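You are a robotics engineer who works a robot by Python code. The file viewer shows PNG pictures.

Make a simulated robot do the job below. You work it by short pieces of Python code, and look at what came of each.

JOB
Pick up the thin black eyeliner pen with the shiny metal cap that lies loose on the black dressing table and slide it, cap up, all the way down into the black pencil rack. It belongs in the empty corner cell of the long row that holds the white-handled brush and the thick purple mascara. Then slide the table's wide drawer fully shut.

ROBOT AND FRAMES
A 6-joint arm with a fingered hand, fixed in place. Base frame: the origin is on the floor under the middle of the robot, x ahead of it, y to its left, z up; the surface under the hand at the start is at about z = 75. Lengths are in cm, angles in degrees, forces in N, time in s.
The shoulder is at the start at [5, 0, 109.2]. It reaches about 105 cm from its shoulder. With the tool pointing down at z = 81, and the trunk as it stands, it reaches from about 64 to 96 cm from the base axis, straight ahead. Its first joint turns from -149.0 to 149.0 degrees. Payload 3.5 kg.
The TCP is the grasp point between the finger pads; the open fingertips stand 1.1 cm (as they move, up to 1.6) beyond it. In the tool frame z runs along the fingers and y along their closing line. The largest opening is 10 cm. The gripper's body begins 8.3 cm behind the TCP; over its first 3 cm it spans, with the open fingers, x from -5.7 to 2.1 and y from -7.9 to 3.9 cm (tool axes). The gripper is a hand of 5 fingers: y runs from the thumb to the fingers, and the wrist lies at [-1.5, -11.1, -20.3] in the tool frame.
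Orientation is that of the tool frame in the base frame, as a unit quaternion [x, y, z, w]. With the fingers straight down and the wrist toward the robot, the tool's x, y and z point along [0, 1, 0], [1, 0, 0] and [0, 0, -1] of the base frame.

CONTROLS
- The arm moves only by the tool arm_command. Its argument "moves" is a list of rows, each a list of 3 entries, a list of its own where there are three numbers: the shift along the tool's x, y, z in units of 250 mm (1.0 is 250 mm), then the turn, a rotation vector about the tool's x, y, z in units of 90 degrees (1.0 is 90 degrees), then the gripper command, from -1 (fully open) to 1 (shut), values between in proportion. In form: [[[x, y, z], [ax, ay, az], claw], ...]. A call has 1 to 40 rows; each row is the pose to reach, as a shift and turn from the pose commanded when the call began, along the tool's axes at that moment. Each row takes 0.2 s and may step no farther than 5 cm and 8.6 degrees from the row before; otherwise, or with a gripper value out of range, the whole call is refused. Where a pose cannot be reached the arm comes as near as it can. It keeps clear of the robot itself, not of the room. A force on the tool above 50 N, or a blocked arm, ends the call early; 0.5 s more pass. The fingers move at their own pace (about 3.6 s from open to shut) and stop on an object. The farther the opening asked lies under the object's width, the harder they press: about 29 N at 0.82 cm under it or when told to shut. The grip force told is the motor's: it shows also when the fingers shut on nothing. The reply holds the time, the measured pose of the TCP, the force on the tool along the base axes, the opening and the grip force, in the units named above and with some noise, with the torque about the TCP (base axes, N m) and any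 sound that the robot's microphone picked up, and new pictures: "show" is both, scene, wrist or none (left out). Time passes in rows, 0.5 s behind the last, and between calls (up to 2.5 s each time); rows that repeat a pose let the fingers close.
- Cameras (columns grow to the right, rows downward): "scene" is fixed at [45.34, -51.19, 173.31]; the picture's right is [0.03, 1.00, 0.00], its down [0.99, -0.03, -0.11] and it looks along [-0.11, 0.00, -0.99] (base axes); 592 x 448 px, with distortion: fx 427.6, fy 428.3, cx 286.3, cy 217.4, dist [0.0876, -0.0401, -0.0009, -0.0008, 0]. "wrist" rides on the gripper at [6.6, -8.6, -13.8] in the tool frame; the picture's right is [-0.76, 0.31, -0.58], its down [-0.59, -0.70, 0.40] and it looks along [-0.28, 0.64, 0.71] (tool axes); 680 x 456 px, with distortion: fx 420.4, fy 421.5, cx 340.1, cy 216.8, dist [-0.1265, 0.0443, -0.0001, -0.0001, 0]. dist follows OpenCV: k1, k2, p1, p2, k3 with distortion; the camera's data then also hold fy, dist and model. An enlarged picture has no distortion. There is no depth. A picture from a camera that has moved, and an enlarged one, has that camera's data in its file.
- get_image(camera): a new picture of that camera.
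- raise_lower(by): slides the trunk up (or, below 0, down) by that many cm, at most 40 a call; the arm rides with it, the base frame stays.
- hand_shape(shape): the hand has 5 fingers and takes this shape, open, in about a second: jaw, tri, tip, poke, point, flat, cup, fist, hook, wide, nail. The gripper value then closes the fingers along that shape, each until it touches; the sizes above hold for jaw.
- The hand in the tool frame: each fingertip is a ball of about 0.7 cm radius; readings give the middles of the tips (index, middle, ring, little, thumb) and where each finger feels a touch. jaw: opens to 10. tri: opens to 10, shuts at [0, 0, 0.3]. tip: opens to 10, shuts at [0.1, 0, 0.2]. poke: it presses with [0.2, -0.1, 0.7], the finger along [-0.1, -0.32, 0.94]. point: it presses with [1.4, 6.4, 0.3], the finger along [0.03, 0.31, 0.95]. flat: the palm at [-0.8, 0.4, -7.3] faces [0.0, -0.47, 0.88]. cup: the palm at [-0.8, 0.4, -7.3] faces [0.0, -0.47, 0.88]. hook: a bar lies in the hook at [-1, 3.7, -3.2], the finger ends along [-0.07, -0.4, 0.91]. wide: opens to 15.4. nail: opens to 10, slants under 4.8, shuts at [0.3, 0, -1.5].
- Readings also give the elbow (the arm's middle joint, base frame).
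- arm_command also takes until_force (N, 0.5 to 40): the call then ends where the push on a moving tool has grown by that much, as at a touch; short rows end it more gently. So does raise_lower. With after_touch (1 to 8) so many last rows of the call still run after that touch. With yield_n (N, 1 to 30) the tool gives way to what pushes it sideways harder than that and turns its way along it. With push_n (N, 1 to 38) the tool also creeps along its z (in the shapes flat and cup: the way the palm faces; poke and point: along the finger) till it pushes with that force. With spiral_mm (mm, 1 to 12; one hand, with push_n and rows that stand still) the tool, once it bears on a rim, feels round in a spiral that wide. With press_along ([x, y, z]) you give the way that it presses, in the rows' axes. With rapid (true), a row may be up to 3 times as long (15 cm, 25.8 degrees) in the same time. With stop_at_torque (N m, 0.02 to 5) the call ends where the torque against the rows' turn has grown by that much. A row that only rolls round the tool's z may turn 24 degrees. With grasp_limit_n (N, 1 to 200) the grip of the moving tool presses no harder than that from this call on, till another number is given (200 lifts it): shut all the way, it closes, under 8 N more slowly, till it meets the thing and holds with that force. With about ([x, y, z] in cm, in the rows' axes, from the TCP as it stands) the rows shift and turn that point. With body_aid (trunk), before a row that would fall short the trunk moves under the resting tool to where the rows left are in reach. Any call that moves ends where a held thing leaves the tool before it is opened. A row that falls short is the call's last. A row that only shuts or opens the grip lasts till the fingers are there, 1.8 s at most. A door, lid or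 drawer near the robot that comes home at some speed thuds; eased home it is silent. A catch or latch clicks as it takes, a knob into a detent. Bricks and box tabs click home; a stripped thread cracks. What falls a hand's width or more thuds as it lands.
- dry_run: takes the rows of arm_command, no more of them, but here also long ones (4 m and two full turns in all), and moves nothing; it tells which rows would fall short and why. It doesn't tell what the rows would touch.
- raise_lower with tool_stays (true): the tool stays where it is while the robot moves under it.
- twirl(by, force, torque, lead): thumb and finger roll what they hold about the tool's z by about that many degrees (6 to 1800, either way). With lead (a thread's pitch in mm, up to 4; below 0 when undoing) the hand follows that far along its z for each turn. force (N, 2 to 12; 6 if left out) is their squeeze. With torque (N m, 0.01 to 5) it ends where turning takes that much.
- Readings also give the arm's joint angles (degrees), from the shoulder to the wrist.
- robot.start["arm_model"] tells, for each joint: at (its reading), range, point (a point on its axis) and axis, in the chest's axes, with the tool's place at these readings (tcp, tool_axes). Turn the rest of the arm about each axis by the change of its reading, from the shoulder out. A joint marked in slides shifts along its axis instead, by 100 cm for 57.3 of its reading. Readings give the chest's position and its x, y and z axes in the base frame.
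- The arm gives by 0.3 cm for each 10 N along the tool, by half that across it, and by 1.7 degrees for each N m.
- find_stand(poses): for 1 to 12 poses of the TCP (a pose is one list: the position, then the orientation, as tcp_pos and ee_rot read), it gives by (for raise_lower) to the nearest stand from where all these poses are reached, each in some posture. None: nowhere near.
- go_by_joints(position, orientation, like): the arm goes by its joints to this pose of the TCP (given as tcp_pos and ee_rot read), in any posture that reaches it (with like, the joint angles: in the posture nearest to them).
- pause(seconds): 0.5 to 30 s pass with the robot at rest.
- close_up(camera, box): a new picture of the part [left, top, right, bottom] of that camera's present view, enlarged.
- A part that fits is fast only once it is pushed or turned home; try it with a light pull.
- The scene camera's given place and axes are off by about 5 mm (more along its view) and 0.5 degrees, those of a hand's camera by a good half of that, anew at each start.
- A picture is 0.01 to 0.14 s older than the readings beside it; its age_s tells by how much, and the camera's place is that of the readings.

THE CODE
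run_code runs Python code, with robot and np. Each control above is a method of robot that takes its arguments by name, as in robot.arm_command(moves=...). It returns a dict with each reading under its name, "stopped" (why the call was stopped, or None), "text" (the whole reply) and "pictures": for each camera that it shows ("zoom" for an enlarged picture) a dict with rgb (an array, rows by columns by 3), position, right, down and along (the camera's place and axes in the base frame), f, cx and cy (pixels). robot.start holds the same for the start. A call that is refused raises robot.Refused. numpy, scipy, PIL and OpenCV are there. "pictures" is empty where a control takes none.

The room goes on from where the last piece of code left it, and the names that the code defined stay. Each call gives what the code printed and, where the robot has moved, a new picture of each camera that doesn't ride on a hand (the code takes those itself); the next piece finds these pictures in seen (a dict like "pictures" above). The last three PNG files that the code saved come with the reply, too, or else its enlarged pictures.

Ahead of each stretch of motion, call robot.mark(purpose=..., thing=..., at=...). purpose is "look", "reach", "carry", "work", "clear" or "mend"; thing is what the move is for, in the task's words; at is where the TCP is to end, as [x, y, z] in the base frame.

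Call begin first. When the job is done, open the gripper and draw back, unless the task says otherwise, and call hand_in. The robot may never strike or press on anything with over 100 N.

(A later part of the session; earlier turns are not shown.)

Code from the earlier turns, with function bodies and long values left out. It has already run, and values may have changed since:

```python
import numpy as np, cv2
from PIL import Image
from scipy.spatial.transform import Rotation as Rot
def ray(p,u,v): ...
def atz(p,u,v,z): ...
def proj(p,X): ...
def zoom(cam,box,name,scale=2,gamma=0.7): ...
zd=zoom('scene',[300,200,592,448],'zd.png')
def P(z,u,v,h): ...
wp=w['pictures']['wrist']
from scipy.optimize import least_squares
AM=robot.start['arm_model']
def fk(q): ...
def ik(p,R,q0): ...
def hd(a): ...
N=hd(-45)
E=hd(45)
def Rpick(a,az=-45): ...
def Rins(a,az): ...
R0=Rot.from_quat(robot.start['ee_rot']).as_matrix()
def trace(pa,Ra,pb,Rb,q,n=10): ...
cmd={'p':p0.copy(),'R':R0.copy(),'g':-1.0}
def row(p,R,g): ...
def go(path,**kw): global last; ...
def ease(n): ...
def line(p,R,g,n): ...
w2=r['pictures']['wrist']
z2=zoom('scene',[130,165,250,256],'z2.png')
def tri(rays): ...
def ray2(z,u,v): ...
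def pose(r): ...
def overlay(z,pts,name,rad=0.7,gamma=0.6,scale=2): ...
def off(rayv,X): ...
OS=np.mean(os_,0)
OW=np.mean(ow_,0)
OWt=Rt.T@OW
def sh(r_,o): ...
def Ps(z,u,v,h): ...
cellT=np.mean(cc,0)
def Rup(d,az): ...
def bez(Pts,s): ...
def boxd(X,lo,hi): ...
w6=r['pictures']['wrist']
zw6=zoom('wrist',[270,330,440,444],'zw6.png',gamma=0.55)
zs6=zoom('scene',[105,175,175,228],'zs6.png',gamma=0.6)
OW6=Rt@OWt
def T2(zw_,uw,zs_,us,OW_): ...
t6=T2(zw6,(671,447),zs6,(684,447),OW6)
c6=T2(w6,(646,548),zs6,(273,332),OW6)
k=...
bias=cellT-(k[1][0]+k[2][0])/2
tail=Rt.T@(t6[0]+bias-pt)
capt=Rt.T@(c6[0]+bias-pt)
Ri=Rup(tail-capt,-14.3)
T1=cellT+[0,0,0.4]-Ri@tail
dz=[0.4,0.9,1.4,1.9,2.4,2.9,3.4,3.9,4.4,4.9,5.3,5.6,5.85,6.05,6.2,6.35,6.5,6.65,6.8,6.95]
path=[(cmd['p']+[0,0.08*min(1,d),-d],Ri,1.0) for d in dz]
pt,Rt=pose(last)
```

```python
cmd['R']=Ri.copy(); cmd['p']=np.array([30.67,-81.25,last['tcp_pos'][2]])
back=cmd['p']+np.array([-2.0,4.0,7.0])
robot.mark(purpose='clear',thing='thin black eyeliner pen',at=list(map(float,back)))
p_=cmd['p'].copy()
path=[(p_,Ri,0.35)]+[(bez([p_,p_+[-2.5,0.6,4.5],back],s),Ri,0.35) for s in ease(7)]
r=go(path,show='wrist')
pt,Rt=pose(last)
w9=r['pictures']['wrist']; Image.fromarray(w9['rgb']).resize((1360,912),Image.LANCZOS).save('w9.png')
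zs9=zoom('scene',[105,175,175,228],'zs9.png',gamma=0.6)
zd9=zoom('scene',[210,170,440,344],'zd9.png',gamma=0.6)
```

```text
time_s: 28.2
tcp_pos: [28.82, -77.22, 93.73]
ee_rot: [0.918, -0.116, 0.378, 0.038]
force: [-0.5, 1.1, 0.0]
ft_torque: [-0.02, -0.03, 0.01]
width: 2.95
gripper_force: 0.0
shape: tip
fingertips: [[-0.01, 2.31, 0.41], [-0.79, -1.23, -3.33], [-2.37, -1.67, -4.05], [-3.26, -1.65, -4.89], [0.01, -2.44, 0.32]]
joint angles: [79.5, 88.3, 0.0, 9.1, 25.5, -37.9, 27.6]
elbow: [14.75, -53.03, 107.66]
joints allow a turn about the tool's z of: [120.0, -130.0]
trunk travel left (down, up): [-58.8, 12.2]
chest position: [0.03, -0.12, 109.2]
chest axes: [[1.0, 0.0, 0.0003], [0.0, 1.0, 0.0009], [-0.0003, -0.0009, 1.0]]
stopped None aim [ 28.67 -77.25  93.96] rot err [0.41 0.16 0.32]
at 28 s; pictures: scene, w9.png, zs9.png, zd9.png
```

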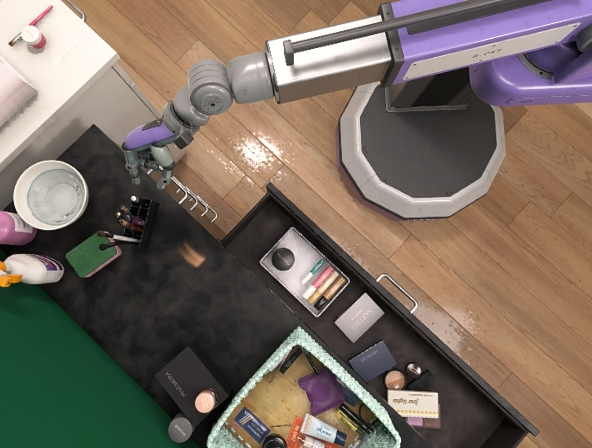

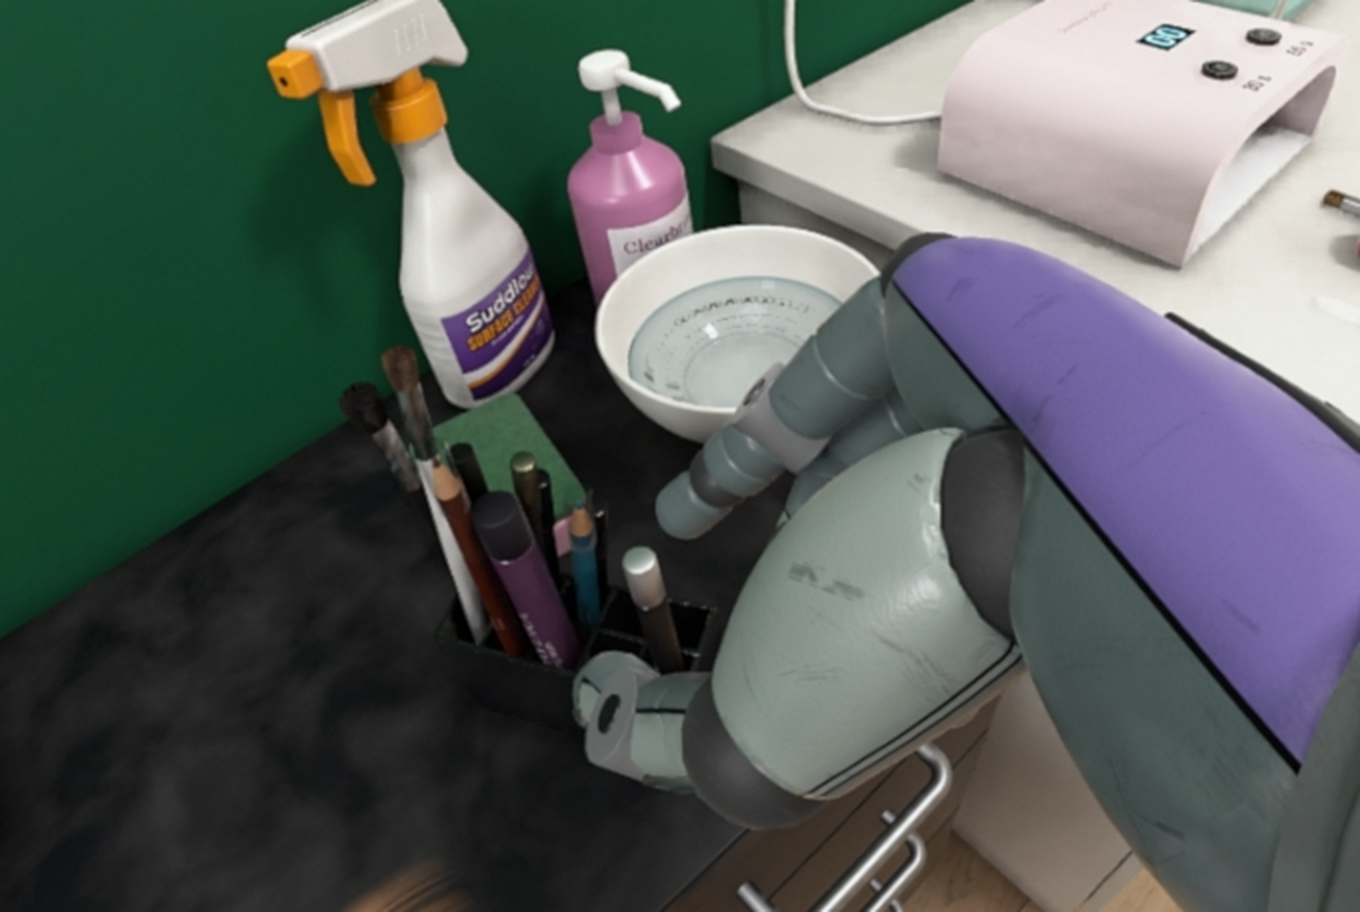

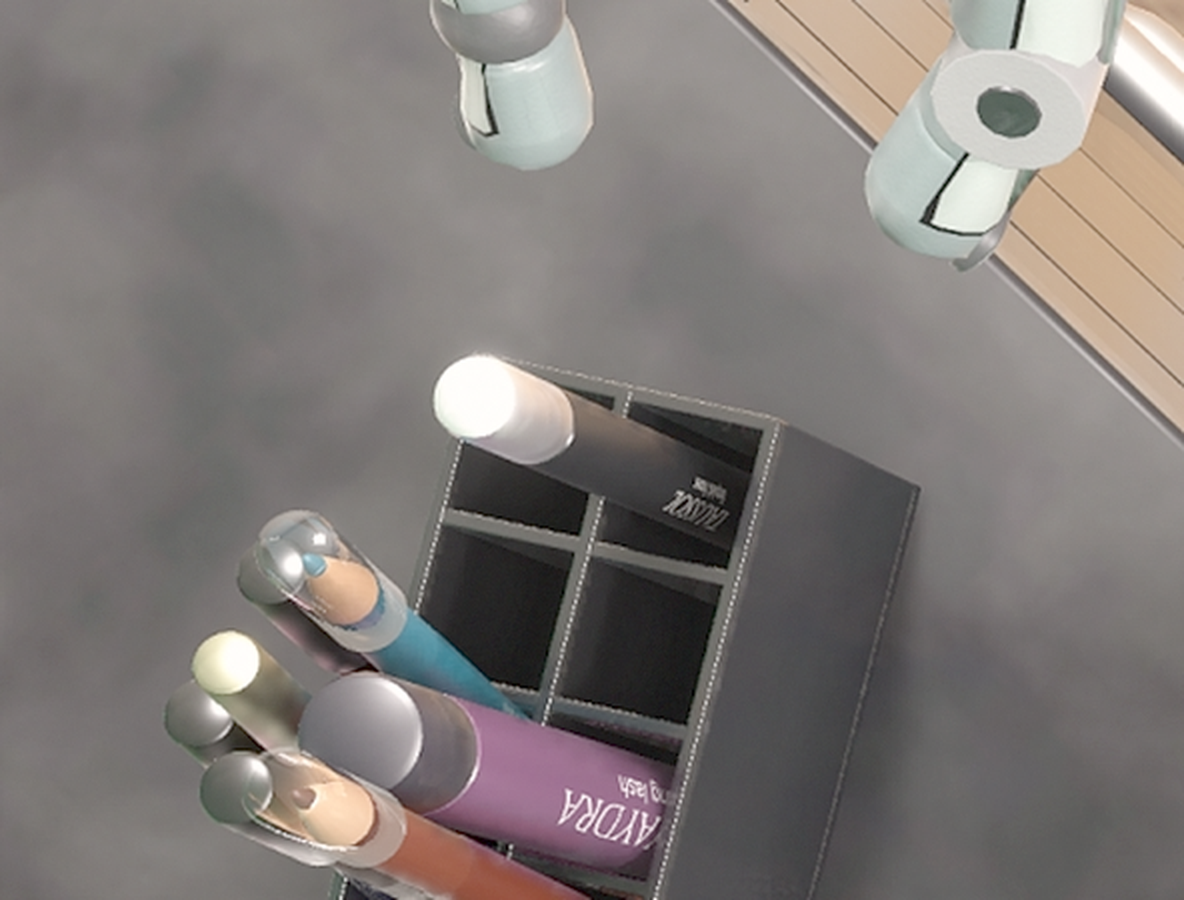

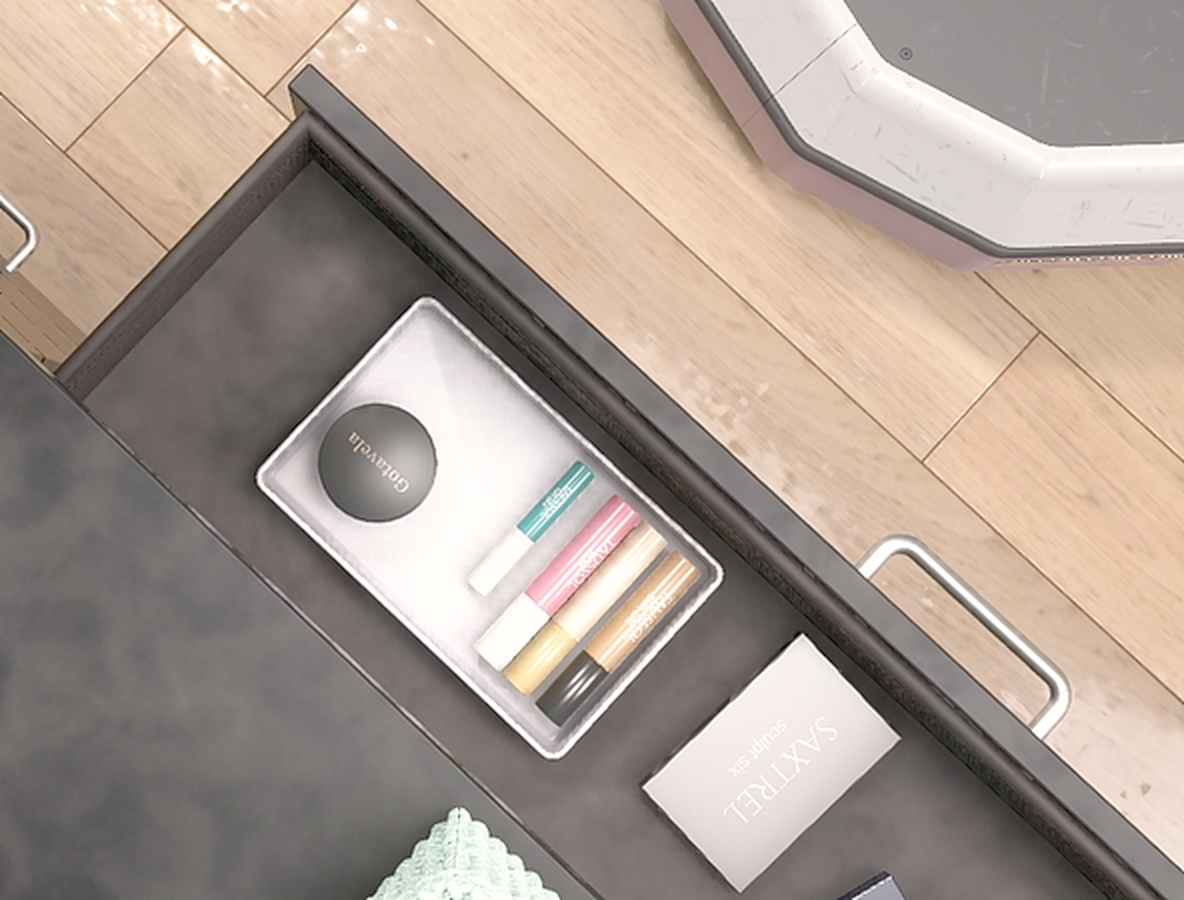

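```python
def ne(X): return np.array([X@N,X@E,X[2]])
print('cap',T2(w9,(639,560),zs9,(474,396),Rt@OWt)[0]+bias)
for h in (72,72.5):
    print('front',ne(Ps(zd9,309,64,h)),ne(Ps(zd9,289,86,h)),ne(Ps(zd,982,828,h)),ne(Ps(zd,968,848,h)))
for h in (65,67,69):
    print('handle',ne(Ps(zd9,862,575,h)),ne(Ps(zd9,1037,735,h)),ne(Ps(zd9,990,603,h)))
print('edge',ne(Ps(zd9,0,325,75)),ne(Ps(zd9,600,895,75)),ne(Ps(zd,608,898,75)))
print('jar',ne(T2(w2,(528,62),zd9,(378,462),OW)[0]))
print('tray',ne(T2(w2,(497,205),zd9,(257,480),OW)[0]))
OW0=R0@OWt
for uw,us in [((46,48),(627,790)),((12,67),(627,698)),((108,107),(446,787))]:
    X,res=tri([sh(ray(wp,*uw),OW0),sh(ray2(zd,*us),OS)]); print('palette',ne(X),res[0])
X,res=tri([sh(ray(wp,208,262),OW0),sh(ray2(zd9,459,812),OS)]); print('basket rim',ne(X),res[0])
# heights on the table's front plane, from the wrist picture at the pen
def onN(r_,n):
    o,d=r_; return o+d*(n-o@N)/(d@N)
def onE(r_,e):
    o,d=r_; return o+d*(e-o@E)/(d@E)
print('top upper',ne(onN(sh(ray2(w2,600,505),OW),75.4)),'top lower',ne(onN(sh(ray2(w2,490,570),OW),75.4)),'gap',ne(onN(sh(ray2(w2,262,460),OW),75.4)),'handle foot',ne(onN(sh(ray2(w2,143,834),OW),75.4)))
print('side handle foot',ne(T2(w2,(143,834),z2,(486,380),OW)[0]))
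es=ne(Ps(zd9,55,375,71))[1]; print(es,'side top',ne(onE(sh(ray2(w2,480,240),OW),es)),'bottom',ne(onE(sh(ray2(w2,222,245),OW),es)))
```

```text
cap [ 31.03 -82.01  87.85]
front [ 56.98 -20.94  72.  ] [ 58.36 -20.91  72.  ] [56.93 60.54 72.  ] [58.42 60.67 72.  ]
front [ 57.03 -20.86  72.5 ] [ 58.41 -20.83  72.5 ] [56.99 60.22 72.5 ] [58.47 60.34 72.5 ]
handle [56.18 14.72 65.  ] [56.12 25.93 65.  ] [52.96 20.13 65.  ]
handle [56.41 14.36 67.  ] [56.35 25.37 67.  ] [53.24 19.67 67.  ]
handle [56.63 14.   69.  ] [56.57 24.8  69.  ] [53.53 19.21 69.  ]
edge [ 75.27 -22.43  75.  ] [75.28 13.77 75.  ] [75.44 44.97 75.  ]
jar [68.17 -6.08 67.11]
tray [72.73 -9.73 66.15]
palette [70.11 45.73 66.67] [-0.04  0.06  0.01]
palette [65.88 42.02 66.49] [ 0.02 -0.03 -0.  ]
palette [77.96 38.28 63.93] [-0.11  0.33  0.03]
basket rim [75.3   5.14 91.99] [0.1  0.26 0.02]
top upper [ 75.4  -21.79  75.06] top lower [ 75.4  -24.79  72.72] gap [ 75.4  -22.41  62.  ] handle foot [ 75.4  -34.47  67.33]
side handle foot [ 75.75 -34.44  67.  ]
-19.67731420992895 side top [ 67.5  -19.68  72.4 ] bottom [ 68.14 -19.68  62.53]
at 28 s; pictures: none, as the robot has not moved
```

```python
def B(n,e,z): return n*N+e*E+np.array([0,0,z])
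Rd=Rins(90-35,-45)
preD=B(53.8,32,66.5)
robot.mark(purpose='reach',thing="the table's wide drawer",at=list(map(float,preD)))
r=robot.hand_shape(shape='fist'); print(r['text']); last=r
zf=zoom('scene',[105,110,215,193],'zf.png',gamma=0.7)
wf=robot.get_image(camera='wrist')['pictures']['wrist']; Image.fromarray(wf['rgb']).save('wf.png')
rv=Rot.from_matrix(cmd['R'].T@Rd).as_rotvec()
path=[(bez([cmd['p'],B(74,-12,91),B(66,14,86),B(50,32,84),preD],s),cmd['R']@Rot.from_rotvec(rv*s).as_matrix(),1.0) for s in ease(28)]
q=np.array(r['joint angles'])
corn=np.array([[x,y,z] for x in (-5.8,2.8) for y in (-5.3,4) for z in (-12.7,-6,-0.9)]+[[x,0,-0.9] for x in (-4,-2,0)])
def bd(X,lo,hi): q=ne(X); return np.linalg.norm(np.maximum(0,np.maximum(np.array(lo)-q,q-np.array(hi))))
pv=cmd['p']
for pp,RR,_ in path:
    q=ik(pp,RR,q); pts=[pp+RR@c_ for c_ in corn]
    print(ne(pp),'step %.1f drawer %.1f basket %.1f'%(np.linalg.norm(pp-pv),min(bd(X,[57,-21,62],[76,61,72.6]) for X in pts),min(bd(X,[75,4,75],[100,42,92.5]) for X in pts)),q.round(0)); pv=pp
print(robot.dry_run(moves=[row(*x) for x in path]+[row(B(77,32,66.5),Rd,1)])['text'])
```

```text
time_s: 29.8
tcp_pos: [28.83, -77.24, 93.71]
ee_rot: [0.917, -0.116, 0.379, 0.038]
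force: [0.8, -0.6, 1.0]
ft_torque: [-0.02, -0.02, 0.02]
width: 0.0
gripper_force: 0.1
shape: fist
fingertips: [[0.44, -1.57, -4.29], [-1.01, -1.78, -3.89], [-2.46, -2.11, -4.42], [-3.6, -1.78, -4.81], [2.11, 2.21, -1.73]]
joint angles: [79.5, 88.3, 0.0, 9.1, 25.6, -37.9, 27.5]
elbow: [14.84, -52.77, 107.62]
trunk travel left (down, up): [-58.8, 12.2]
chest position: [0.03, -0.12, 109.2]
chest axes: [[1.0, 0.0, 0.0003], [0.0, 1.0, 0.0009], [-0.0003, -0.0009, 1.0]]
[ 74.88 -34.02  93.92] step 0.3 drawer 20.9 basket 33.1 [ 79.  88.   0.   9.  25. -37.  28.]
[ 74.84 -33.04  93.78] step 1.0 drawer 20.3 basket 32.1 [ 79.  88.   0.   9.  24. -37.  30.]
[ 74.74 -31.47  93.57] step 1.6 drawer 19.4 basket 30.5 [ 77.  88.   0.   8.  22. -36.  32.]
[ 74.57 -29.34  93.27] step 2.2 drawer 18.2 basket 28.4 [ 76.  87.   0.   7.  20. -34.  36.]
[ 74.29 -26.69  92.89] step 2.7 drawer 17.1 basket 25.7 [ 73.  87.   0.   6.  16. -32.  41.]
[ 73.88 -23.57  92.42] step 3.2 drawer 16.3 basket 22.5 [ 70.  86.   0.   5.  10. -31.  48.]
[ 73.3  -20.02  91.87] step 3.6 drawer 15.7 basket 19.0 [ 67.  85.   0.   4.   3. -29.  57.]
[ 72.53 -16.13  91.25] step 4.0 drawer 15.0 basket 15.3 [ 63.  84.   0.   3.  -6. -28.  68.]
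[ 71.54 -11.95  90.56] step 4.3 drawer 14.3 basket 11.5 [ 58.  83.   0.   2. -17. -27.  81.]
[70.35 -7.57 89.8 ] step 4.6 drawer 13.5 basket 8.3 [ 53.  82.   0.   0. -29. -28.  96.]
[68.94 -3.08 88.97] step 4.8 drawer 12.6 basket 7.0 [ 47.  80.   0.  -1. -40. -31. 110.]
[67.35  1.43 88.07] step 4.9 drawer 11.7 basket 8.0 [ 41.  79.   0.  -1. -50. -35. 123.]
[65.62  5.85 87.09] step 4.9 drawer 10.6 basket 7.3 [ 34.  77.   0.  -2. -57. -40. 134.]
[63.79 10.1  86.03] step 4.7 drawer 9.5 basket 9.1 [ 28.  75.   0.  -2. -61. -46. 143.]
[61.94 14.09 84.87] step 4.6 drawer 8.4 basket 11.1 [ 21.  74.   0.  -2. -64. -52. 151.]
[60.13 17.75 83.59] step 4.3 drawer 7.1 basket 13.0 [ 15.  72.   0.  -1. -65. -57. 157.]
[58.43 21.01 82.19] step 3.9 drawer 6.0 basket 14.8 [ 10.  71.   0.  -1. -66. -62. 162.]
[56.92 23.82 80.67] step 3.5 drawer 5.5 basket 16.5 [  6.  69.   0.   0. -66. -67. 166.]
[55.64 26.18 79.02] step 3.1 drawer 5.6 basket 17.9 [  2.  67.   0.   1. -66. -70. 170.]
[54.63 28.07 77.26] step 2.8 drawer 5.6 basket 19.0 [ -1.  66.   0.   2. -66. -73. 174.]
[53.92 29.52 75.44] step 2.4 drawer 5.1 basket 19.8 [ -3.  64.   0.   3. -65. -75. 177.]
[53.48 30.56 73.59] step 2.2 drawer 4.5 basket 20.3 [ -4.  63.   0.   4. -65. -77. 180.]
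[53.3  31.26 71.78] step 1.9 drawer 3.3 basket 20.6 [ -5.  62.   0.   5. -65. -78. 182.]
[53.3  31.68 70.1 ] step 1.7 drawer 2.7 basket 20.8 [ -5.  60.   0.   6. -65. -78. 184.]
[53.43 31.89 68.65] step 1.5 drawer 2.6 basket 20.9 [ -6.  59.   0.   6. -65. -78. 185.]
[53.6  31.98 67.5 ] step 1.2 drawer 2.5 basket 21.0 [ -6.  59.   0.   7. -65. -78. 187.]
[53.74 32.   66.76] step 0.8 drawer 2.4 basket 21.1 [ -5.  58.   0.   7. -65. -78. 187.]
[53.8 32.  66.5] step 0.3 drawer 2.3 basket 21.1 [ -5.  58.   0.   7. -65. -78. 187.]
would fall short: row 11, 12, 13, 14, 15, 16, 17, 18, 19, 20, 21, 22, 23, 24, 25, 26, 27, 28, 29 (row 11: joint 3 at its end (1 is at the shoulder); short by 3.7 cm and 1.0 degrees; another posture of the arm reaches the last pose; with body_aid the robot looks for a place from which the rows are in reach)
fingertips at the last pose, as now bent (base frame): [[75.9, -28.3, 69.3], [75.7, -27.8, 67.9], [75.0, -26.7, 67.1], [74.1, -26.2, 66.3], [75.3, -33.1, 69.2]]
at 30 s; pictures: scene, zf.png, wf.png
```

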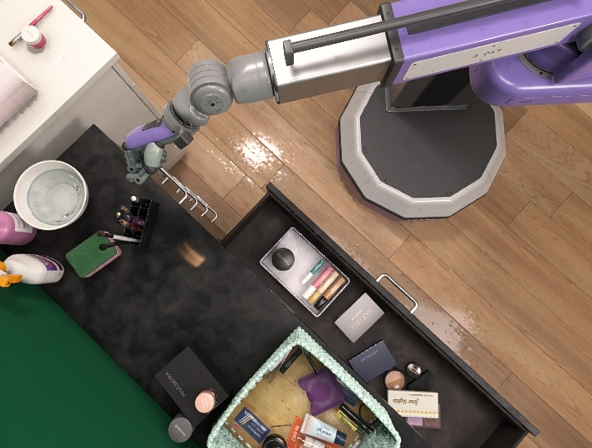

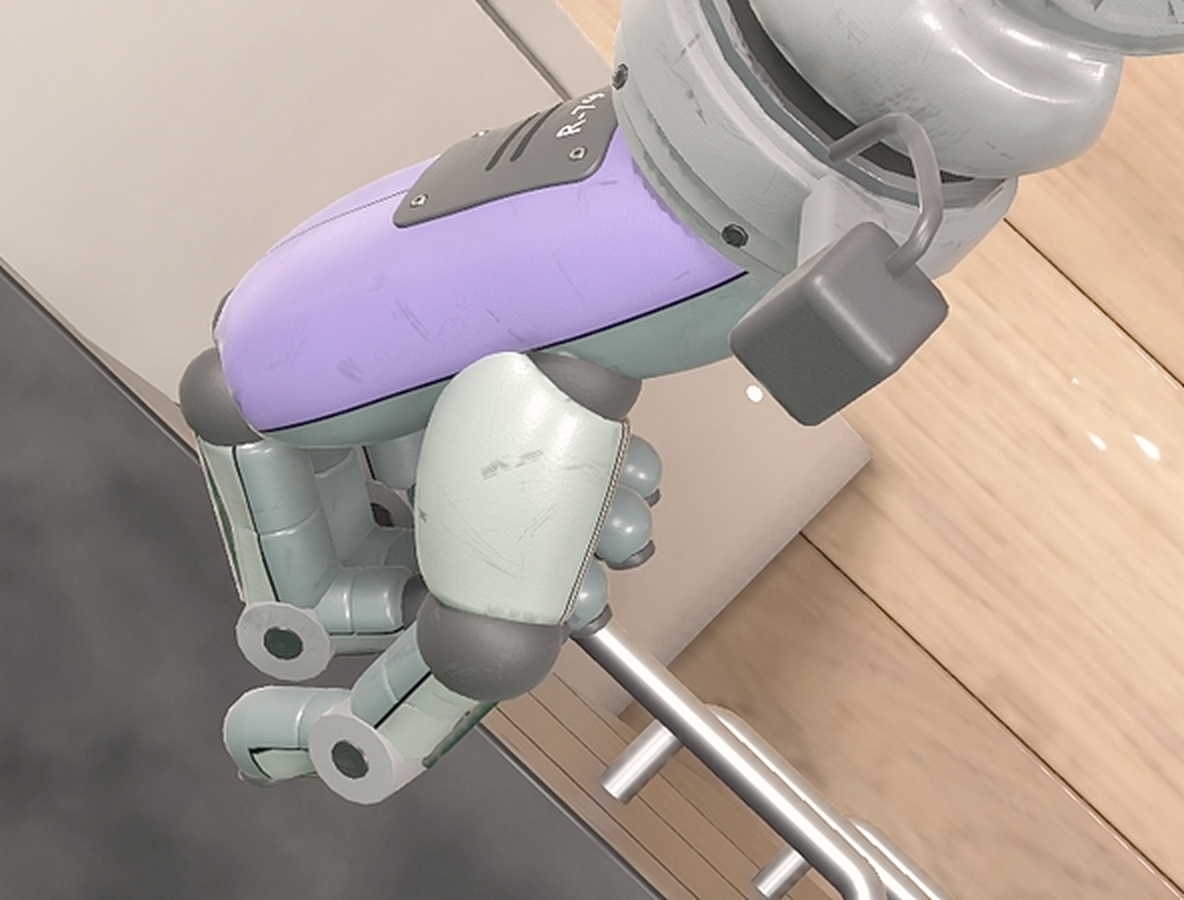

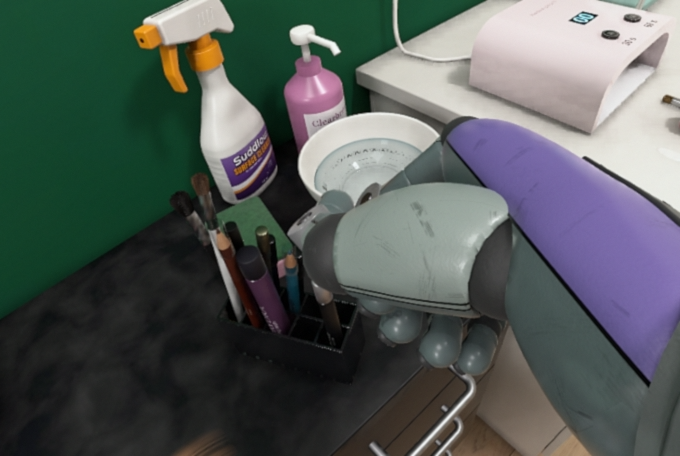

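```python
q9=np.array(last['joint angles'])
HS=np.array([[2.1,2.2,-1.75,.8],[2.0,0.3,-1.8,.9],[1.3,-2.2,-3.3,1.2],[1,-3.3,-7,1.8],
 [0.8,2.1,-2.4,.85],[-1,2.2,-2.1,.85],[-2.7,2.0,-2.4,.85],[-4.3,1.6,-2.9,.85],
 [1,2.9,-5.7,.9],[-.8,3.1,-5.5,.9],[-2.6,2.9,-5.7,.9],[-4.6,2.5,-6,.9],
 [-1,-1.8,-3.9,.8],[-2.5,-2.1,-4.4,.8],[-3.6,-1.8,-4.8,.8],[-4.3,-1,-8.5,1.6],[0.5,-1,-8.5,1.6],
 [-1.5,-5,-12,4.2],[-1.5,-7.2,-15.1,4.5],[-1.5,-11.1,-20.3,6.5],[7,-9.6,-14.9,2.8]])
def clear(pp,RR,nf,skip_panel=False):
    X=np.array([ne(pp+RR@h[:3]) for h in HS]); out=[]
    for lo,hi in [([nf,-21,62],[76.5,61,72.6]),([nf-4.3,13.8,66],[nf,26,68]),([75.3,-62,72.7],[115,100,75]),([75,4,75],[100,42,92.5]),([71.4,-46,0],[76,-33,68]),([75.3,-62,0],[115,-21,75])]:
        out.append((np.linalg.norm(np.maximum(0,np.maximum(np.array(lo)-X,X-np.array(hi))),axis=1)-HS[:,3]).min())
    return np.array(out)
lim=np.array(AM['range'])
def margin(q):
    m=np.minimum(q-lim[:,0],lim[:,1]-q); return m[[1,3,4,5,6]]
def pushpose(e0,tilt,az,roll,zc=67.5):
    R=Rot.from_rotvec(N*np.radians(roll)).as_matrix()@Rins(90-tilt,az)
    f=HS[:,:3]@R.T@N+HS[:,3]; i=f.argmax()
    return B(57,e0,zc)-R@HS[i,:3]-N*HS[i,3],R,i
res=[]
for e0 in (-14,-6,2,8,31,35):
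  for tilt in (0,15,30):
    for az in (-45,-30,-15):
      for roll in (0,-25,-50):
        pp,R,i=pushpose(e0,tilt,az,roll)
        qa=ik(pp-2.5*N,R,[45-e0*1.3,55,0,4,-30,-60,110]); qb=ik(pp+19*N,R,qa)
        m=np.minimum(margin(qa),margin(qb)); cl=clear(pp+18.7*N,R,75.7)
        if m[0]>3 and m[1]>1 and m[4]>8 and m[3]>8 and cl[1:4].min()>1.5: print(e0,tilt,az,roll,'c',i,qa.round(0),qb.round(0),cl[1:4].round(1))
```

```text
35 30 -30 -50 c 0 [-10.  49.   0.  11. -93. -91. 158.] [   6.   56.    0.   18. -102.  -78.  153.] [4.2 4.3 5.8]
35 30 -15 -50 c 0 [ -9.  50.   0.   8. -92. -77. 151.] [  8.  57.   0.  15. -99. -63. 145.] [3.4 3.4 4.9]
at 30 s; pictures: none, as the robot has not moved
```

```python
for e0 in (-14,-6,6,32):
  for tilt in (15,30,45):
    for az,roll in ((-45,0),(-45,-25),(-45,-50),(-25,0),(-25,-25)):
        pp,R,i=pushpose(e0,tilt,az,roll,69)
        qa=ik(pp-2.5*N,R,[45-e0*1.3,55,0,4,-30,-60,110]); qb=ik(pp+19*N,R,qa)
        cl=clear(pp+18.7*N,R,75.7)
        print(e0,tilt,az,roll,'c',i,qa.round(0),qb.round(0),cl[1:4].round(1),'y',ne(R[:,1]))
```

```text
-14 15 -45 0 c 1 [56. 39.  0.  1. 39. 45. 57.] [52. 54.  0. 10. 57. 37. 37.] [16.1  2.8 11.3] y [-0. -1.  0.]
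-14 15 -45 -25 c 1 [  57.   36.    0.    4. -149.  -62.  223.] [  52.   50.    0.   12. -138.  -53.  210.] [15.   2.1 10.3] y [-0.   -0.91  0.42]
-14 15 -45 -50 c 1 [  61.   34.    0.    6. -161.  -77.  210.] [  55.   48.    0.   14. -153.  -65.  200.] [14.3  1.4 12.4] y [ 0.   -0.64  0.77]
-14 15 -25 0 c 0 [67. 38.  0.  1. -6. 40. 85.] [58. 52.  0.  9. 11. 26. 72.] [22.2  2.9 14.9] y [ 0.34 -0.94  0.  ]
-14 15 -25 -25 c 0 [67. 36.  0.  2. -1. 51. 58.] [58. 51.  0. 10. 14. 37. 47.] [19.   2.9 14.2] y [ 0.34 -0.85  0.4 ]
-14 30 -45 0 c 1 [  56.   44.    0.   -0. -122.  -33.  211.] [ 51.  58.   0.   9. -97. -32. 184.] [16.5  2.8  9.3] y [ 0. -1.  0.]
-14 30 -45 -25 c 1 [  53.   40.    0.    2. -131.  -54.  203.] [  50.   54.    0.   11. -118.  -48.  187.] [13.8  2.1  7.3] y [ 0.   -0.91  0.42]
-14 30 -45 -50 c 1 [  54.   36.    0.    4. -143.  -72.  194.] [  51.   50.    0.   13. -136.  -63.  182.] [11.4  1.4  8.9] y [ 0.   -0.64  0.77]
-14 30 -25 0 c 0 [66. 42.  0. -1. -0. 24. 71.] [57. 56.  0.  8. 39. 12. 36.] [21.9  2.9 13.2] y [ 0.34 -0.94 -0.  ]
-14 30 -25 -25 c 0 [  62.   39.    0.    0. -163.  -39.  216.] [  55.   54.    0.    9. -140.  -29.  195.] [16.9  2.9 11.2] y [ 0.34 -0.85  0.4 ]
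-14 45 -45 0 c 0 [ 52.  49.   0.  -1. -88. -32. 172.] [ 49.  62.   0.   9. -69. -37. 151.] [15.7  2.6  5.8] y [-0. -1.  0.]
-14 45 -45 -25 c 0 [  47.   44.    0.    1. -108.  -54.  179.] [ 46.  57.   0.  11. -97. -51. 162.] [10.8  2.9  3.4] y [-0.   -0.91  0.42]
-14 45 -45 -50 c 0 [  46.   38.    0.    4. -123.  -73.  176.] [  46.   52.    0.   13. -118.  -67.  163.] [7.9 2.9 6.3] y [ 0.   -0.64  0.77]
-14 45 -25 0 c 0 [  63.   48.    0.   -2. -138.  -10.  202.] [ 56.  61.   0.   7. -64. -14. 131.] [21.2  2.9 10.3] y [ 0.34 -0.94  0.  ]
-14 45 -25 -25 c 0 [  57.   43.    0.   -1. -132.  -34.  182.] [  52.   57.    0.    8. -105.  -30.  155.] [14.9  2.8  7.8] y [ 0.34 -0.85  0.4 ]
-6 15 -45 0 c 1 [  41.   39.    0.    1. -124.  -52.  229.] [  43.   54.    0.   10. -114.  -43.  212.] [11.2  2.8  8.3] y [-0. -1.  0.]
-6 15 -45 -25 c 1 [  42.   36.    0.    3. -134.  -68.  216.] [  43.   50.    0.   12. -129.  -58.  205.] [8.8 2.1 9.1] y [-0.   -0.91  0.42]
-6 15 -45 -50 c 1 [  47.   33.    0.    5. -148.  -81.  203.] [  46.   48.    0.   13. -145.  -69.  195.] [ 7.9  1.4 10.7] y [ 0.   -0.64  0.77]
-6 15 -25 0 c 0 [52. 36.  0. -0. 16. 43. 71.] [49. 52.  0.  9. 29. 29. 58.] [14.9  2.9  8.4] y [ 0.34 -0.94  0.  ]
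-6 15 -25 -25 c 0 [  52.   34.    0.    1. -162.  -54.  227.] [  49.   50.    0.   10. -152.  -40.  216.] [13.1  2.9  9.7] y [ 0.34 -0.85  0.4 ]
-6 30 -45 0 c 1 [  42.   44.    0.   -1. -107.  -42.  205.] [ 43.  58.   0.   9. -92. -39. 184.] [11.6  2.8  6.2] y [ 0. -1.  0.]
-6 30 -45 -25 c 1 [  39.   39.    0.    2. -117.  -62.  197.] [  41.   54.    0.   11. -111.  -54.  183.] [7.8 2.1 6.3] y [ 0.   -0.91  0.42]
-6 30 -45 -50 c 1 [  40.   36.    0.    4. -130.  -78.  188.] [  42.   50.    0.   13. -129.  -68.  177.] [4.7 1.4 8.4] y [ 0.   -0.64  0.77]
-6 30 -25 0 c 0 [51. 40.  0. -2. 30. 29. 50.] [49. 56.  0.  7. 60. 19. 19.] [15.   2.9  8.1] y [ 0.34 -0.94 -0.  ]
-6 30 -25 -25 c 0 [  47.   38.    0.   -0. -142.  -45.  204.] [  46.   53.    0.    8. -127.  -34.  186.] [11.3  2.9  9.1] y [ 0.34 -0.85  0.4 ]
-6 45 -45 0 c 0 [ 39.  49.   0.  -1. -81. -42. 174.] [ 41.  62.   0.   9. -68. -43. 155.] [11.   2.6  3.1] y [-0. -1.  0.]
-6 45 -45 -25 c 0 [ 33.  44.   0.   1. -97. -63. 176.] [ 38.  57.   0.  11. -92. -58. 161.] [6.  2.9 3.1] y [-0.   -0.91  0.42]
-6 45 -45 -50 c 0 [  33.   39.    0.    5. -112.  -80.  171.] [  38.   52.    0.   13. -112.  -72.  160.] [0.6 2.9 6.3] y [ 0.   -0.64  0.77]
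-6 45 -25 0 c 0 [  49.   46.    0.   -3. -111.  -20.  184.] [ 48.  60.   0.   7. -70. -21. 142.] [15.   2.9  6.9] y [ 0.34 -0.94  0.  ]
-6 45 -25 -25 c 0 [  42.   43.    0.   -1. -115.  -42.  174.] [ 43.  57.   0.   8. -99. -37. 152.] [9.5 2.8 6.8] y [ 0.34 -0.85  0.4 ]
6 15 -45 0 c 1 [  21.   41.    0.    2. -104.  -63.  220.] [  30.   55.    0.   11. -103.  -53.  206.] [3.  2.8 5.1] y [-0. -1.  0.]
6 15 -45 -25 c 1 [  22.   38.    0.    4. -114.  -77.  207.] [  31.   51.    0.   13. -118.  -65.  198.] [3.  2.1 4.3] y [-0.   -0.91  0.42]
6 15 -45 -50 c 1 [  26.   35.    0.    6. -130.  -88.  194.] [  33.   48.    0.   14. -134.  -75.  187.] [3.7 1.4 3.7] y [ 0.   -0.64  0.77]
6 15 -25 0 c 0 [  28.   37.    0.    0. -133.  -50.  234.] [  35.   52.    0.    9. -129.  -36.  222.] [3.1 2.9 5.2] y [ 0.34 -0.94  0.  ]
6 15 -25 -25 c 0 [  28.   35.    0.    2. -134.  -60.  213.] [  35.   50.    0.   10. -134.  -46.  204.] [3.5 2.9 5.2] y [ 0.34 -0.85  0.4 ]
6 30 -45 0 c 1 [ 22.  46.   0.   1. -89. -56. 199.] [ 30.  58.   0.  10. -85. -49. 183.] [3.5 2.8 4.9] y [ 0. -1.  0.]
6 30 -45 -25 c 1 [  19.   42.    0.    3. -100.  -73.  190.] [  29.   55.    0.   12. -102.  -64.  178.] [2.5 2.1 4.3] y [ 0.   -0.91  0.42]
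6 30 -45 -50 c 1 [  21.   38.    0.    5. -113.  -87.  179.] [  30.   51.    0.   14. -119.  -76.  170.] [2.7 1.4 3.7] y [ 0.   -0.64  0.77]
6 30 -25 0 c 0 [  28.   41.    0.   -1. -116.  -39.  210.] [  35.   56.    0.    8. -102.  -29.  188.] [3.2 2.9 5.2] y [ 0.34 -0.94 -0.  ]
6 30 -25 -25 c 0 [  24.   39.    0.    0. -115.  -55.  191.] [  33.   54.    0.    9. -112.  -43.  176.] [3.4 2.9 4.6] y [ 0.34 -0.85  0.4 ]
6 45 -45 0 c 0 [ 20.  52.   0.   0. -70. -56. 175.] [ 29.  63.   0.  10. -66. -54. 159.] [2.5 2.6 3.1] y [-0. -1.  0.]
6 45 -45 -25 c 0 [ 16.  47.   0.   3. -83. -75. 172.] [ 26.  58.   0.  12. -86. -68. 160.] [0.5 2.9 3.1] y [-0.   -0.91  0.42]
6 45 -45 -50 c 0 [ 16.  42.   0.   6. -98. -90. 165.] [  26.   54.    0.   15. -104.  -81.  155.] [-0.5  2.9  4.7] y [ 0.   -0.64  0.77]
6 45 -25 0 c 0 [ 28.  47.   0.  -2. -88. -35. 176.] [ 35.  61.   0.   7. -71. -32. 150.] [3.3 2.9 4.2] y [ 0.34 -0.94  0.  ]
6 45 -25 -25 c 0 [ 21.  45.   0.  -0. -94. -56. 166.] [ 31.  58.   0.   9. -90. -48. 150.] [2.9 2.8 3.8] y [ 0.34 -0.85  0.4 ]
32 15 -45 0 c 1 [ -7.  53.   0.   9. -80. -83. 208.] [  8.  60.   0.  16. -87. -71. 199.] [2.4 2.8 5.1] y [-0. -1.  0.]
32 15 -45 -25 c 1 [ -7.  49.   0.  11. -92. -93. 192.] [   8.   56.    0.   18. -101.  -81.  186.] [1.8 2.1 4.3] y [-0.   -0.91  0.42]
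32 15 -45 -50 c 1 [  -5.   45.    0.   12. -107. -100.  175.] [  10.   53.    0.   19. -117.  -87.  172.] [-0.1  1.4  3.7] y [ 0.   -0.64  0.77]
32 15 -25 0 c 0 [ -6.  49.   0.   6. -95. -66. 211.] [  10.   57.    0.   14. -101.  -53.  203.] [2.8 2.9 5.2] y [ 0.34 -0.94  0.  ]
32 15 -25 -25 c 0 [  -6.   47.    0.    7. -100.  -75.  191.] [  10.   55.    0.   14. -108.  -61.  185.] [1.7 2.9 5.2] y [ 0.34 -0.85  0.4 ]
32 30 -45 0 c 1 [ -6.  56.   0.   8. -69. -79. 193.] [  8.  63.   0.  16. -73. -69. 182.] [2.5 2.8 4.9] y [ 0. -1.  0.]
32 30 -45 -25 c 1 [ -7.  53.   0.  10. -80. -93. 180.] [  7.  60.   0.  18. -88. -81. 172.] [2.  2.1 4.3] y [ 0.   -0.91  0.42]
32 30 -45 -50 c 1 [  -7.   49.    0.   12.  -95. -103.  164.] [   8.   56.    0.   19. -104.  -90.  159.] [0.7 1.4 3.7] y [ 0.   -0.64  0.77]
32 30 -25 0 c 0 [ -5.  53.   0.   5. -81. -62. 192.] [ 10.  61.   0.  13. -83. -50. 180.] [2.7 2.9 5.2] y [ 0.34 -0.94 -0.  ]
32 30 -25 -25 c 0 [ -7.  51.   0.   7. -85. -75. 174.] [  9.  59.   0.  14. -91. -62. 165.] [2.3 2.9 4.6] y [ 0.34 -0.85  0.4 ]
32 45 -45 0 c 0 [ -6.  61.   0.   8. -56. -80. 177.] [  8.  67.   0.  16. -59. -72. 165.] [4.6 2.6 3.4] y [-0. -1.  0.]
32 45 -45 -25 c 0 [ -8.  57.   0.  11. -68. -96. 167.] [  6.  63.   0.  19. -75. -86. 158.] [4.1 2.9 4.4] y [-0.   -0.91  0.42]
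32 45 -45 -50 c 0 [  -8.   52.    0.   14.  -83. -108.  155.] [  6.  59.   0.  21. -93. -97. 148.] [3.  2.9 4.7] y [ 0.   -0.64  0.77]
32 45 -25 0 c 0 [ -4.  58.   0.   4. -65. -62. 170.] [ 11.  65.   0.  13. -65. -53. 156.] [2.9 2.9 4.2] y [ 0.34 -0.94  0.  ]
32 45 -25 -25 c 0 [ -7.  56.   0.   7. -72. -79. 157.] [  8.  63.   0.  15. -77. -68. 147.] [2.9 2.8 3.8] y [ 0.34 -0.85  0.4 ]
at 30 s; pictures: none, as the robot has not moved
```

```python
pc,Rd,ci=pushpose(31,10,-38,0,68.3); preD=pc-2.5*N
qa=ik(preD,Rd,[-7,52,0,8,95,78,30]); qb=ik(pc+19.5*N,Rd,qa); print(ne(pc),qa,qb,clear(pc+18.7*N,Rd,75.7))
qs=ik(cmd['p'],cmd['R'],q9)
def mk(c1,c2,n=26,verbose=True):
    path=[]; pv,Rv=cmd['p'],cmd['R']
    for s in ease(n):
        q=bez([qs,c1,c2,qa],s); pp,RR,_=fk(q); RR=Rot.from_matrix(RR).as_matrix(); path.append((pp,RR,1.0))
        if verbose: print(ne(pp),'step %.1f %.1f'%(np.linalg.norm(pp-pv),np.degrees(Rot.from_matrix(Rv.T@RR).magnitude())),clear(pp,RR,57).round(1),q.round(0))
        pv,Rv=pp,RR
    return path
path=mk([55,84,0,0,50,-15,28],[3,68,0,1,72,45,31],28)
print(robot.dry_run(moves=[row(*x) for x in path]+[row(pc+19.5*N,Rd,1)])['text'])
```

```text
[57.28 33.35 65.93] [-7.25 49.66  0.    9.03 91.43 79.26 33.63] [ 8.41 57.36  0.   16.36 84.29 66.38 26.14] [ 0.    2.74  3.62  5.9  61.7  49.89]
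[ 75.   -33.92  94.01] step 0.4 0.4 [25.6 54.2 17.5 35.4 24.1 17.5] [ 79.  88.   0.   9.  26. -37.  28.]
[ 75.29 -32.65  94.14] step 1.3 1.1 [24.9 53.3 17.5 34.4 24.2 17.5] [ 79.  88.   0.   9.  27. -37.  28.]
[ 75.76 -30.6   94.36] step 2.1 1.7 [23.8 51.9 17.5 32.8 24.3 17.5] [ 77.  88.   0.   8.  28. -35.  28.]
[ 76.36 -27.83  94.64] step 2.8 2.3 [22.5 50.  17.5 30.2 24.4 17.5] [ 75.  87.   0.   8.  30. -34.  28.]
[ 77.05 -24.4   94.97] step 3.5 2.8 [21.2 47.6 17.6 26.9 24.9 17.6] [ 73.  87.   0.   7.  32. -31.  28.]
[ 77.77 -20.38  95.34] step 4.1 3.2 [20.3 44.8 17.6 23.2 26.  17.6] [ 70.  86.   0.   6.  34. -28.  28.]
[ 78.42 -15.85  95.7 ] step 4.6 3.6 [20.1 41.7 17.7 19.  27.9 17.8] [ 66.  85.   0.   6.  37. -25.  28.]
[ 78.92 -10.92  96.01] step 5.0 3.8 [20.2 38.4 17.8 14.6 30.1 18.7] [ 62.  84.   0.   5.  40. -20.  28.]
[79.2  -5.73 96.23] step 5.2 3.9 [20.1 34.9 17.7 10.1 32.8 20.5] [ 58.  83.   0.   4.  43. -15.  28.]
[79.17 -0.41 96.29] step 5.3 3.9 [19.8 31.4 17.4  5.9 36.  22.8] [ 53.  82.   0.   4.  46. -10.  29.]
[78.8   4.88 96.1 ] step 5.3 3.8 [19.4 28.  17.   1.8 39.6 25.9] [48. 80.  0.  3. 50. -4. 29.]
[78.06 10.01 95.6 ] step 5.2 3.6 [18.6 25.  16.2 -0.8 43.3 29.4] [42. 78.  0.  3. 53.  3. 29.]
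[76.97 14.84 94.73] step 5.0 3.3 [17.5 22.5 15.1 -0.8 46.9 33.1] [36. 76.  0.  3. 57.  9. 29.]
[75.54 19.25 93.46] step 4.8 3.0 [16.1 20.5 13.8 -0.7 50.3 36.7] [31. 74.  0.  3. 60. 16. 30.]
[73.83 23.17 91.78] step 4.6 2.7 [14.1 18.5 12.3  0.9 53.4 40.1] [25. 72.  0.  3. 64. 24. 30.]
[71.9  26.53 89.71] step 4.4 2.6 [11.9 16.6 11.   2.3 56.2 43.2] [20. 70.  0.  3. 67. 31. 31.]
[69.82 29.29 87.34] step 4.2 2.6 [ 9.5 14.8 10.3  4.5 58.6 46. ] [15. 67.  0.  3. 71. 38. 31.]
[67.65 31.44 84.74] step 4.0 2.7 [ 6.9 12.  10.5  6.8 60.6 48.3] [11. 65.  0.  4. 74. 44. 31.]
[65.49 33.01 82.02] step 3.8 2.9 [ 4.2  9.7 11.4  9.1 62.1 50.2] [ 7. 63.  0.  4. 77. 51. 32.]
[63.41 34.03 79.28] step 3.6 3.0 [ 1.5  7.1 12.6 11.3 63.2 51.8] [ 3. 60.  0.  5. 80. 56. 32.]
[61.48 34.59 76.61] step 3.3 3.1 [-0.8  5.4 14.1 13.3 64.  53.1] [ 0. 58.  0.  6. 82. 62. 32.]
[59.75 34.77 74.09] step 3.1 3.1 [-0.8  4.3 15.5 15.2 64.6 54.1] [-2. 56.  0.  6. 84. 66. 33.]
[58.26 34.66 71.81] step 2.7 2.9 [-0.5  4.  17.1 16.8 65.  54.8] [-4. 54.  0.  7. 86. 70. 33.]
[57.02 34.38 69.82] step 2.4 2.6 [ 0.1  3.6 18.4 18.3 65.2 55.3] [-5. 53.  0.  8. 88. 73. 33.]
[56.05 34.02 68.19] step 1.9 2.2 [ 1.1  3.4 19.6 19.6 65.3 55.5] [-6. 51.  0.  8. 90. 76. 33.]
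[55.35 33.68 66.96] step 1.5 1.7 [ 1.9  3.6 20.5 20.7 65.4 55.5] [-7. 50.  0.  9. 91. 78. 34.]
[54.93 33.44 66.19] step 0.9 1.1 [ 2.3  3.8 21.  21.3 65.4 55.5] [-7. 50.  0.  9. 91. 79. 34.]
[54.78 33.35 65.93] step 0.3 0.4 [ 2.5  3.8 21.2 21.5 65.4 55.5] [-7. 50.  0.  9. 91. 79. 34.]
every row is in reach
fingertips at the last pose, as now bent (base frame): [[75.5, -26.8, 67.0], [75.8, -26.7, 65.6], [75.3, -26.0, 64.3], [74.7, -25.9, 63.2], [75.4, -31.5, 68.3]]
at 30 s; pictures: scene
```

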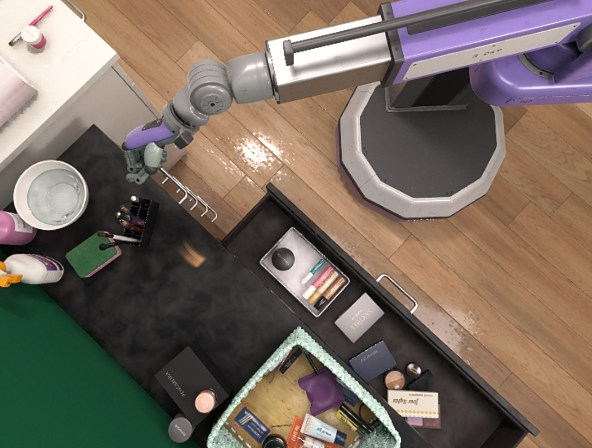

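```python
idx=[0,1,3,4,5,6]
preD=pc-3.0*N; qa=ik(preD,Rd,qa)
def ctrl(x):
    C=np.zeros((3,7)); C[:,idx]=x.reshape(3,6); return [qs,*C,qa]
SS=np.linspace(0,1,25)
def cost(x):
    C=ctrl(x); out=[]; Pp=[]; Q=[]
    for s in SS:
        q=bez(C,s); pp,RR,_=fk(q); Pp.append(pp); Q.append(q); c_=clear(pp,RR,57)
        need=3+2.5*min(1,(1-s)/0.15)
        out+=[3*max(0,need-c_[0]),3*max(0,4-c_[1]),3*max(0,7-c_[3]),3*max(0,8-c_[2]),6*max(0,1.5-q[3])]
    Pp=np.array(Pp); Q=np.array(Q)
    return np.r_[out,0.5*np.diff(Pp,axis=0).ravel(),1.5*np.diff(Pp,2,axis=0).ravel(),0.15*np.diff(Q,axis=0).ravel(),0.5*np.diff(Q,2,axis=0).ravel()]
x0=np.array([(qs+(qa-qs)*t)[idx] for t in (.25,.5,.75)]); x0[:,1]+=[3,8,8]; x0[:,2]=0
sol=least_squares(cost,x0.ravel(),max_nfev=40); C=ctrl(sol.x)
def prof(n,ramp=0.22):
    t=(np.arange(n)+.5)/n; v=np.minimum(1,np.minimum(t,1-t)/ramp); v=np.sin(v*np.pi/2); return np.cumsum(v)/v.sum()
path=[]; pv,Rv=cmd['p'],cmd['R']
for s in prof(30):
    q=bez(C,s); pp,RR,_=fk(q); RR=Rot.from_matrix(RR).as_matrix(); path.append((pp,RR,1.0))
    print(ne(pp),'step %.1f %.1f'%(np.linalg.norm(pp-pv),np.degrees(Rot.from_matrix(Rv.T@RR).magnitude())),clear(pp,RR,57)[:4].round(1),q.round(0)); pv,Rv=pp,RR
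print(robot.dry_run(moves=[row(*x) for x in path]+[row(pc+19.5*N,Rd,1)])['text'])
```

```text
[ 74.88 -33.96  93.85] step 0.4 0.7 [25.5 54.  17.4 35.2] [ 79.  88.   0.   9.  26. -37.  28.]
[ 74.86 -32.81  93.55] step 1.2 2.1 [24.4 52.3 17.  34. ] [ 79.  87.   0.   8.  27. -34.  28.]
[ 74.86 -31.02  93.1 ] step 1.8 3.3 [22.8 49.6 16.4 32.1] [ 77.  86.   0.   7.  29. -29.  27.]
[ 74.88 -28.73  92.59] step 2.3 4.3 [20.9 46.2 15.6 29.6] [ 75.  83.   0.   6.  31. -22.  27.]
[ 74.9  -26.09  92.05] step 2.7 4.9 [18.8 42.2 14.9 26.7] [ 73.  81.   0.   5.  34. -14.  27.]
[ 74.84 -23.22  91.52] step 2.9 5.1 [16.9 37.9 14.1 23.7] [69. 78.  0.  4. 37. -6. 27.]
[ 74.64 -20.24  91.  ] step 3.0 4.9 [15.4 33.5 13.4 20.9] [66. 76.  0.  3. 40.  3. 26.]
[ 74.26 -17.21  90.48] step 3.1 4.5 [14.5 29.3 12.8 18.4] [62. 73.  0.  3. 43. 12. 26.]
[ 73.67 -14.11  89.94] step 3.2 4.1 [13.4 25.2 12.4 15.6] [57. 70.  0.  2. 46. 20. 25.]
[ 72.87 -10.93  89.39] step 3.3 3.7 [11.9 21.3 12.  12.7] [53. 68.  0.  2. 48. 28. 25.]
[71.86 -7.67 88.82] step 3.5 3.2 [10.7 17.8 11.9 10.2] [48. 66.  0.  2. 51. 36. 25.]
[70.64 -4.35 88.23] step 3.6 2.7 [ 9.8 14.8 12.   8.6] [43. 64.  0.  2. 54. 43. 24.]
[69.25 -1.02 87.62] step 3.7 2.2 [ 9.3 12.5 12.4  7.8] [39. 62.  0.  2. 57. 50. 24.]
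[67.71  2.31 86.99] step 3.7 1.7 [ 8.7 11.1 13.   8.1] [34. 61.  0.  1. 60. 56. 24.]
[66.06  5.59 86.34] step 3.7 1.3 [ 8.2 10.7 13.9  9.6] [29. 59.  0.  1. 63. 61. 24.]
[64.34  8.79 85.66] step 3.7 0.9 [ 7.8 10.7 15.  11.4] [24. 58.  0.  1. 66. 66. 23.]
[62.58 11.88 84.93] step 3.6 0.8 [ 7.5 11.  16.3 13.2] [19. 57.  0.  2. 69. 70. 23.]
[60.84 14.86 84.13] step 3.5 1.0 [ 7.1 10.6 17.6 14.9] [15. 57.  0.  2. 72. 73. 24.]
[59.15 17.69 83.24] step 3.4 1.2 [ 6.2 10.1 18.8 16.6] [10. 56.  0.  2. 74. 76. 24.]
[57.57 20.37 82.24] step 3.3 1.5 [ 5.7  9.6 20.  18.1] [ 6. 56.  0.  2. 77. 78. 24.]
[56.13 22.89 81.08] step 3.1 1.8 [ 5.4  8.6 21.1 19.5] [ 2. 55.  0.  2. 80. 80. 25.]
[54.89 25.24 79.73] step 3.0 2.0 [ 5.4  7.3 21.9 20.7] [-1. 55.  0.  3. 82. 81. 25.]
[53.9  27.4  78.16] step 2.9 2.1 [ 5.7  5.9 22.6 21.6] [-4. 54.  0.  3. 85. 81. 26.]
[53.22 29.33 76.29] step 2.8 2.1 [ 5.6  4.5 22.8 22.2] [-6. 54.  0.  4. 87. 81. 27.]
[52.91 30.95 74.16] step 2.7 1.9 [ 5.2  3.8 22.8 22.4] [-7. 53.  0.  5. 89. 81. 29.]
[52.98 32.14 71.87] step 2.6 1.6 [ 4.6  3.7 22.6 22.3] [-8. 52.  0.  6. 90. 81. 30.]
[53.32 32.87 69.62] step 2.4 1.2 [ 4.   3.8 22.3 22.1] [-8. 51.  0.  7. 91. 80. 32.]
[53.77 33.22 67.7 ] step 2.0 0.9 [ 3.5  4.  21.9 22. ] [-8. 50.  0.  8. 91. 80. 33.]
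[54.14 33.33 66.39] step 1.4 0.6 [ 3.1  4.1 21.8 22. ] [-8. 50.  0.  9. 92. 80. 34.]
[54.28 33.35 65.93] step 0.5 0.2 [ 3.   4.1 21.7 22. ] [-8. 49.  0.  9. 92. 80. 34.]
every row is in reach
fingertips at the last pose, as now bent (base frame): [[75.5, -26.8, 67.0], [75.8, -26.7, 65.6], [75.3, -26.0, 64.3], [74.7, -25.9, 63.2], [75.4, -31.5, 68.3]]
at 30 s; pictures: scene
```

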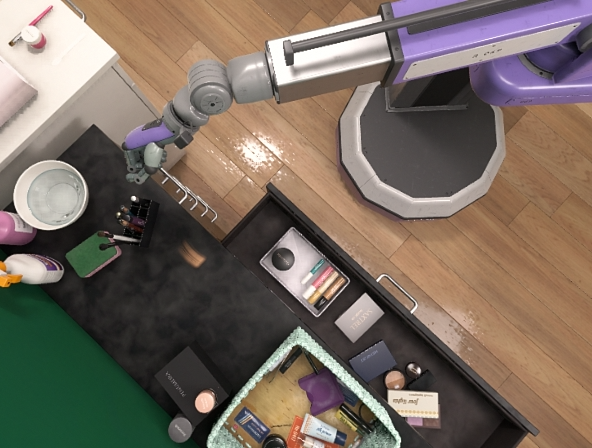

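```python
robot.mark(purpose='reach',thing="the table's wide drawer",at=list(map(float,preD)))
r=go(path,show='wrist')
w10=r['pictures']['wrist']; Image.fromarray((255*(w10['rgb']/255.)**.7).astype(np.uint8)).resize((1360,912),Image.LANCZOS).save('w10.png')
zd10=zoom('scene',[330,230,592,429],'zd10.png',gamma=0.7)
print(ne(pose(last)[0]))
```

```text
time_s: 36.7
tcp_pos: [61.89, -14.72, 66.05]
ee_rot: [0.725, -0.248, 0.608, 0.209]
force: [0.8, -0.1, -0.1]
ft_torque: [0.03, -0.01, 0.01]
width: 0.0
gripper_force: 0.1
shape: fist
fingertips: [[0.39, -1.62, -4.39], [-0.94, -1.93, -4.51], [-2.22, -2.19, -5.04], [-3.41, -1.89, -5.52], [2.03, 1.73, -1.87]]
joint angles: [-7.7, 49.5, 0.0, 8.8, 91.6, 79.4, 33.7]
elbow: [45.02, 5.47, 74.48]
joints allow a turn about the tool's z of: [120.0, -70.0]
trunk travel left (down, up): [-58.8, 12.2]
chest position: [0.21, 0.04, 109.27]
chest axes: [[1.0, 0.0, -0.0005], [0.0, 1.0, -0.0007], [0.0005, 0.0007, 1.0]]
stopped None aim [ 61.96 -14.8   65.93] rot err [-0.07  0.05  0.16]
[54.17 33.35 66.05]
at 37 s; pictures: scene, w10.png, zd10.png
```

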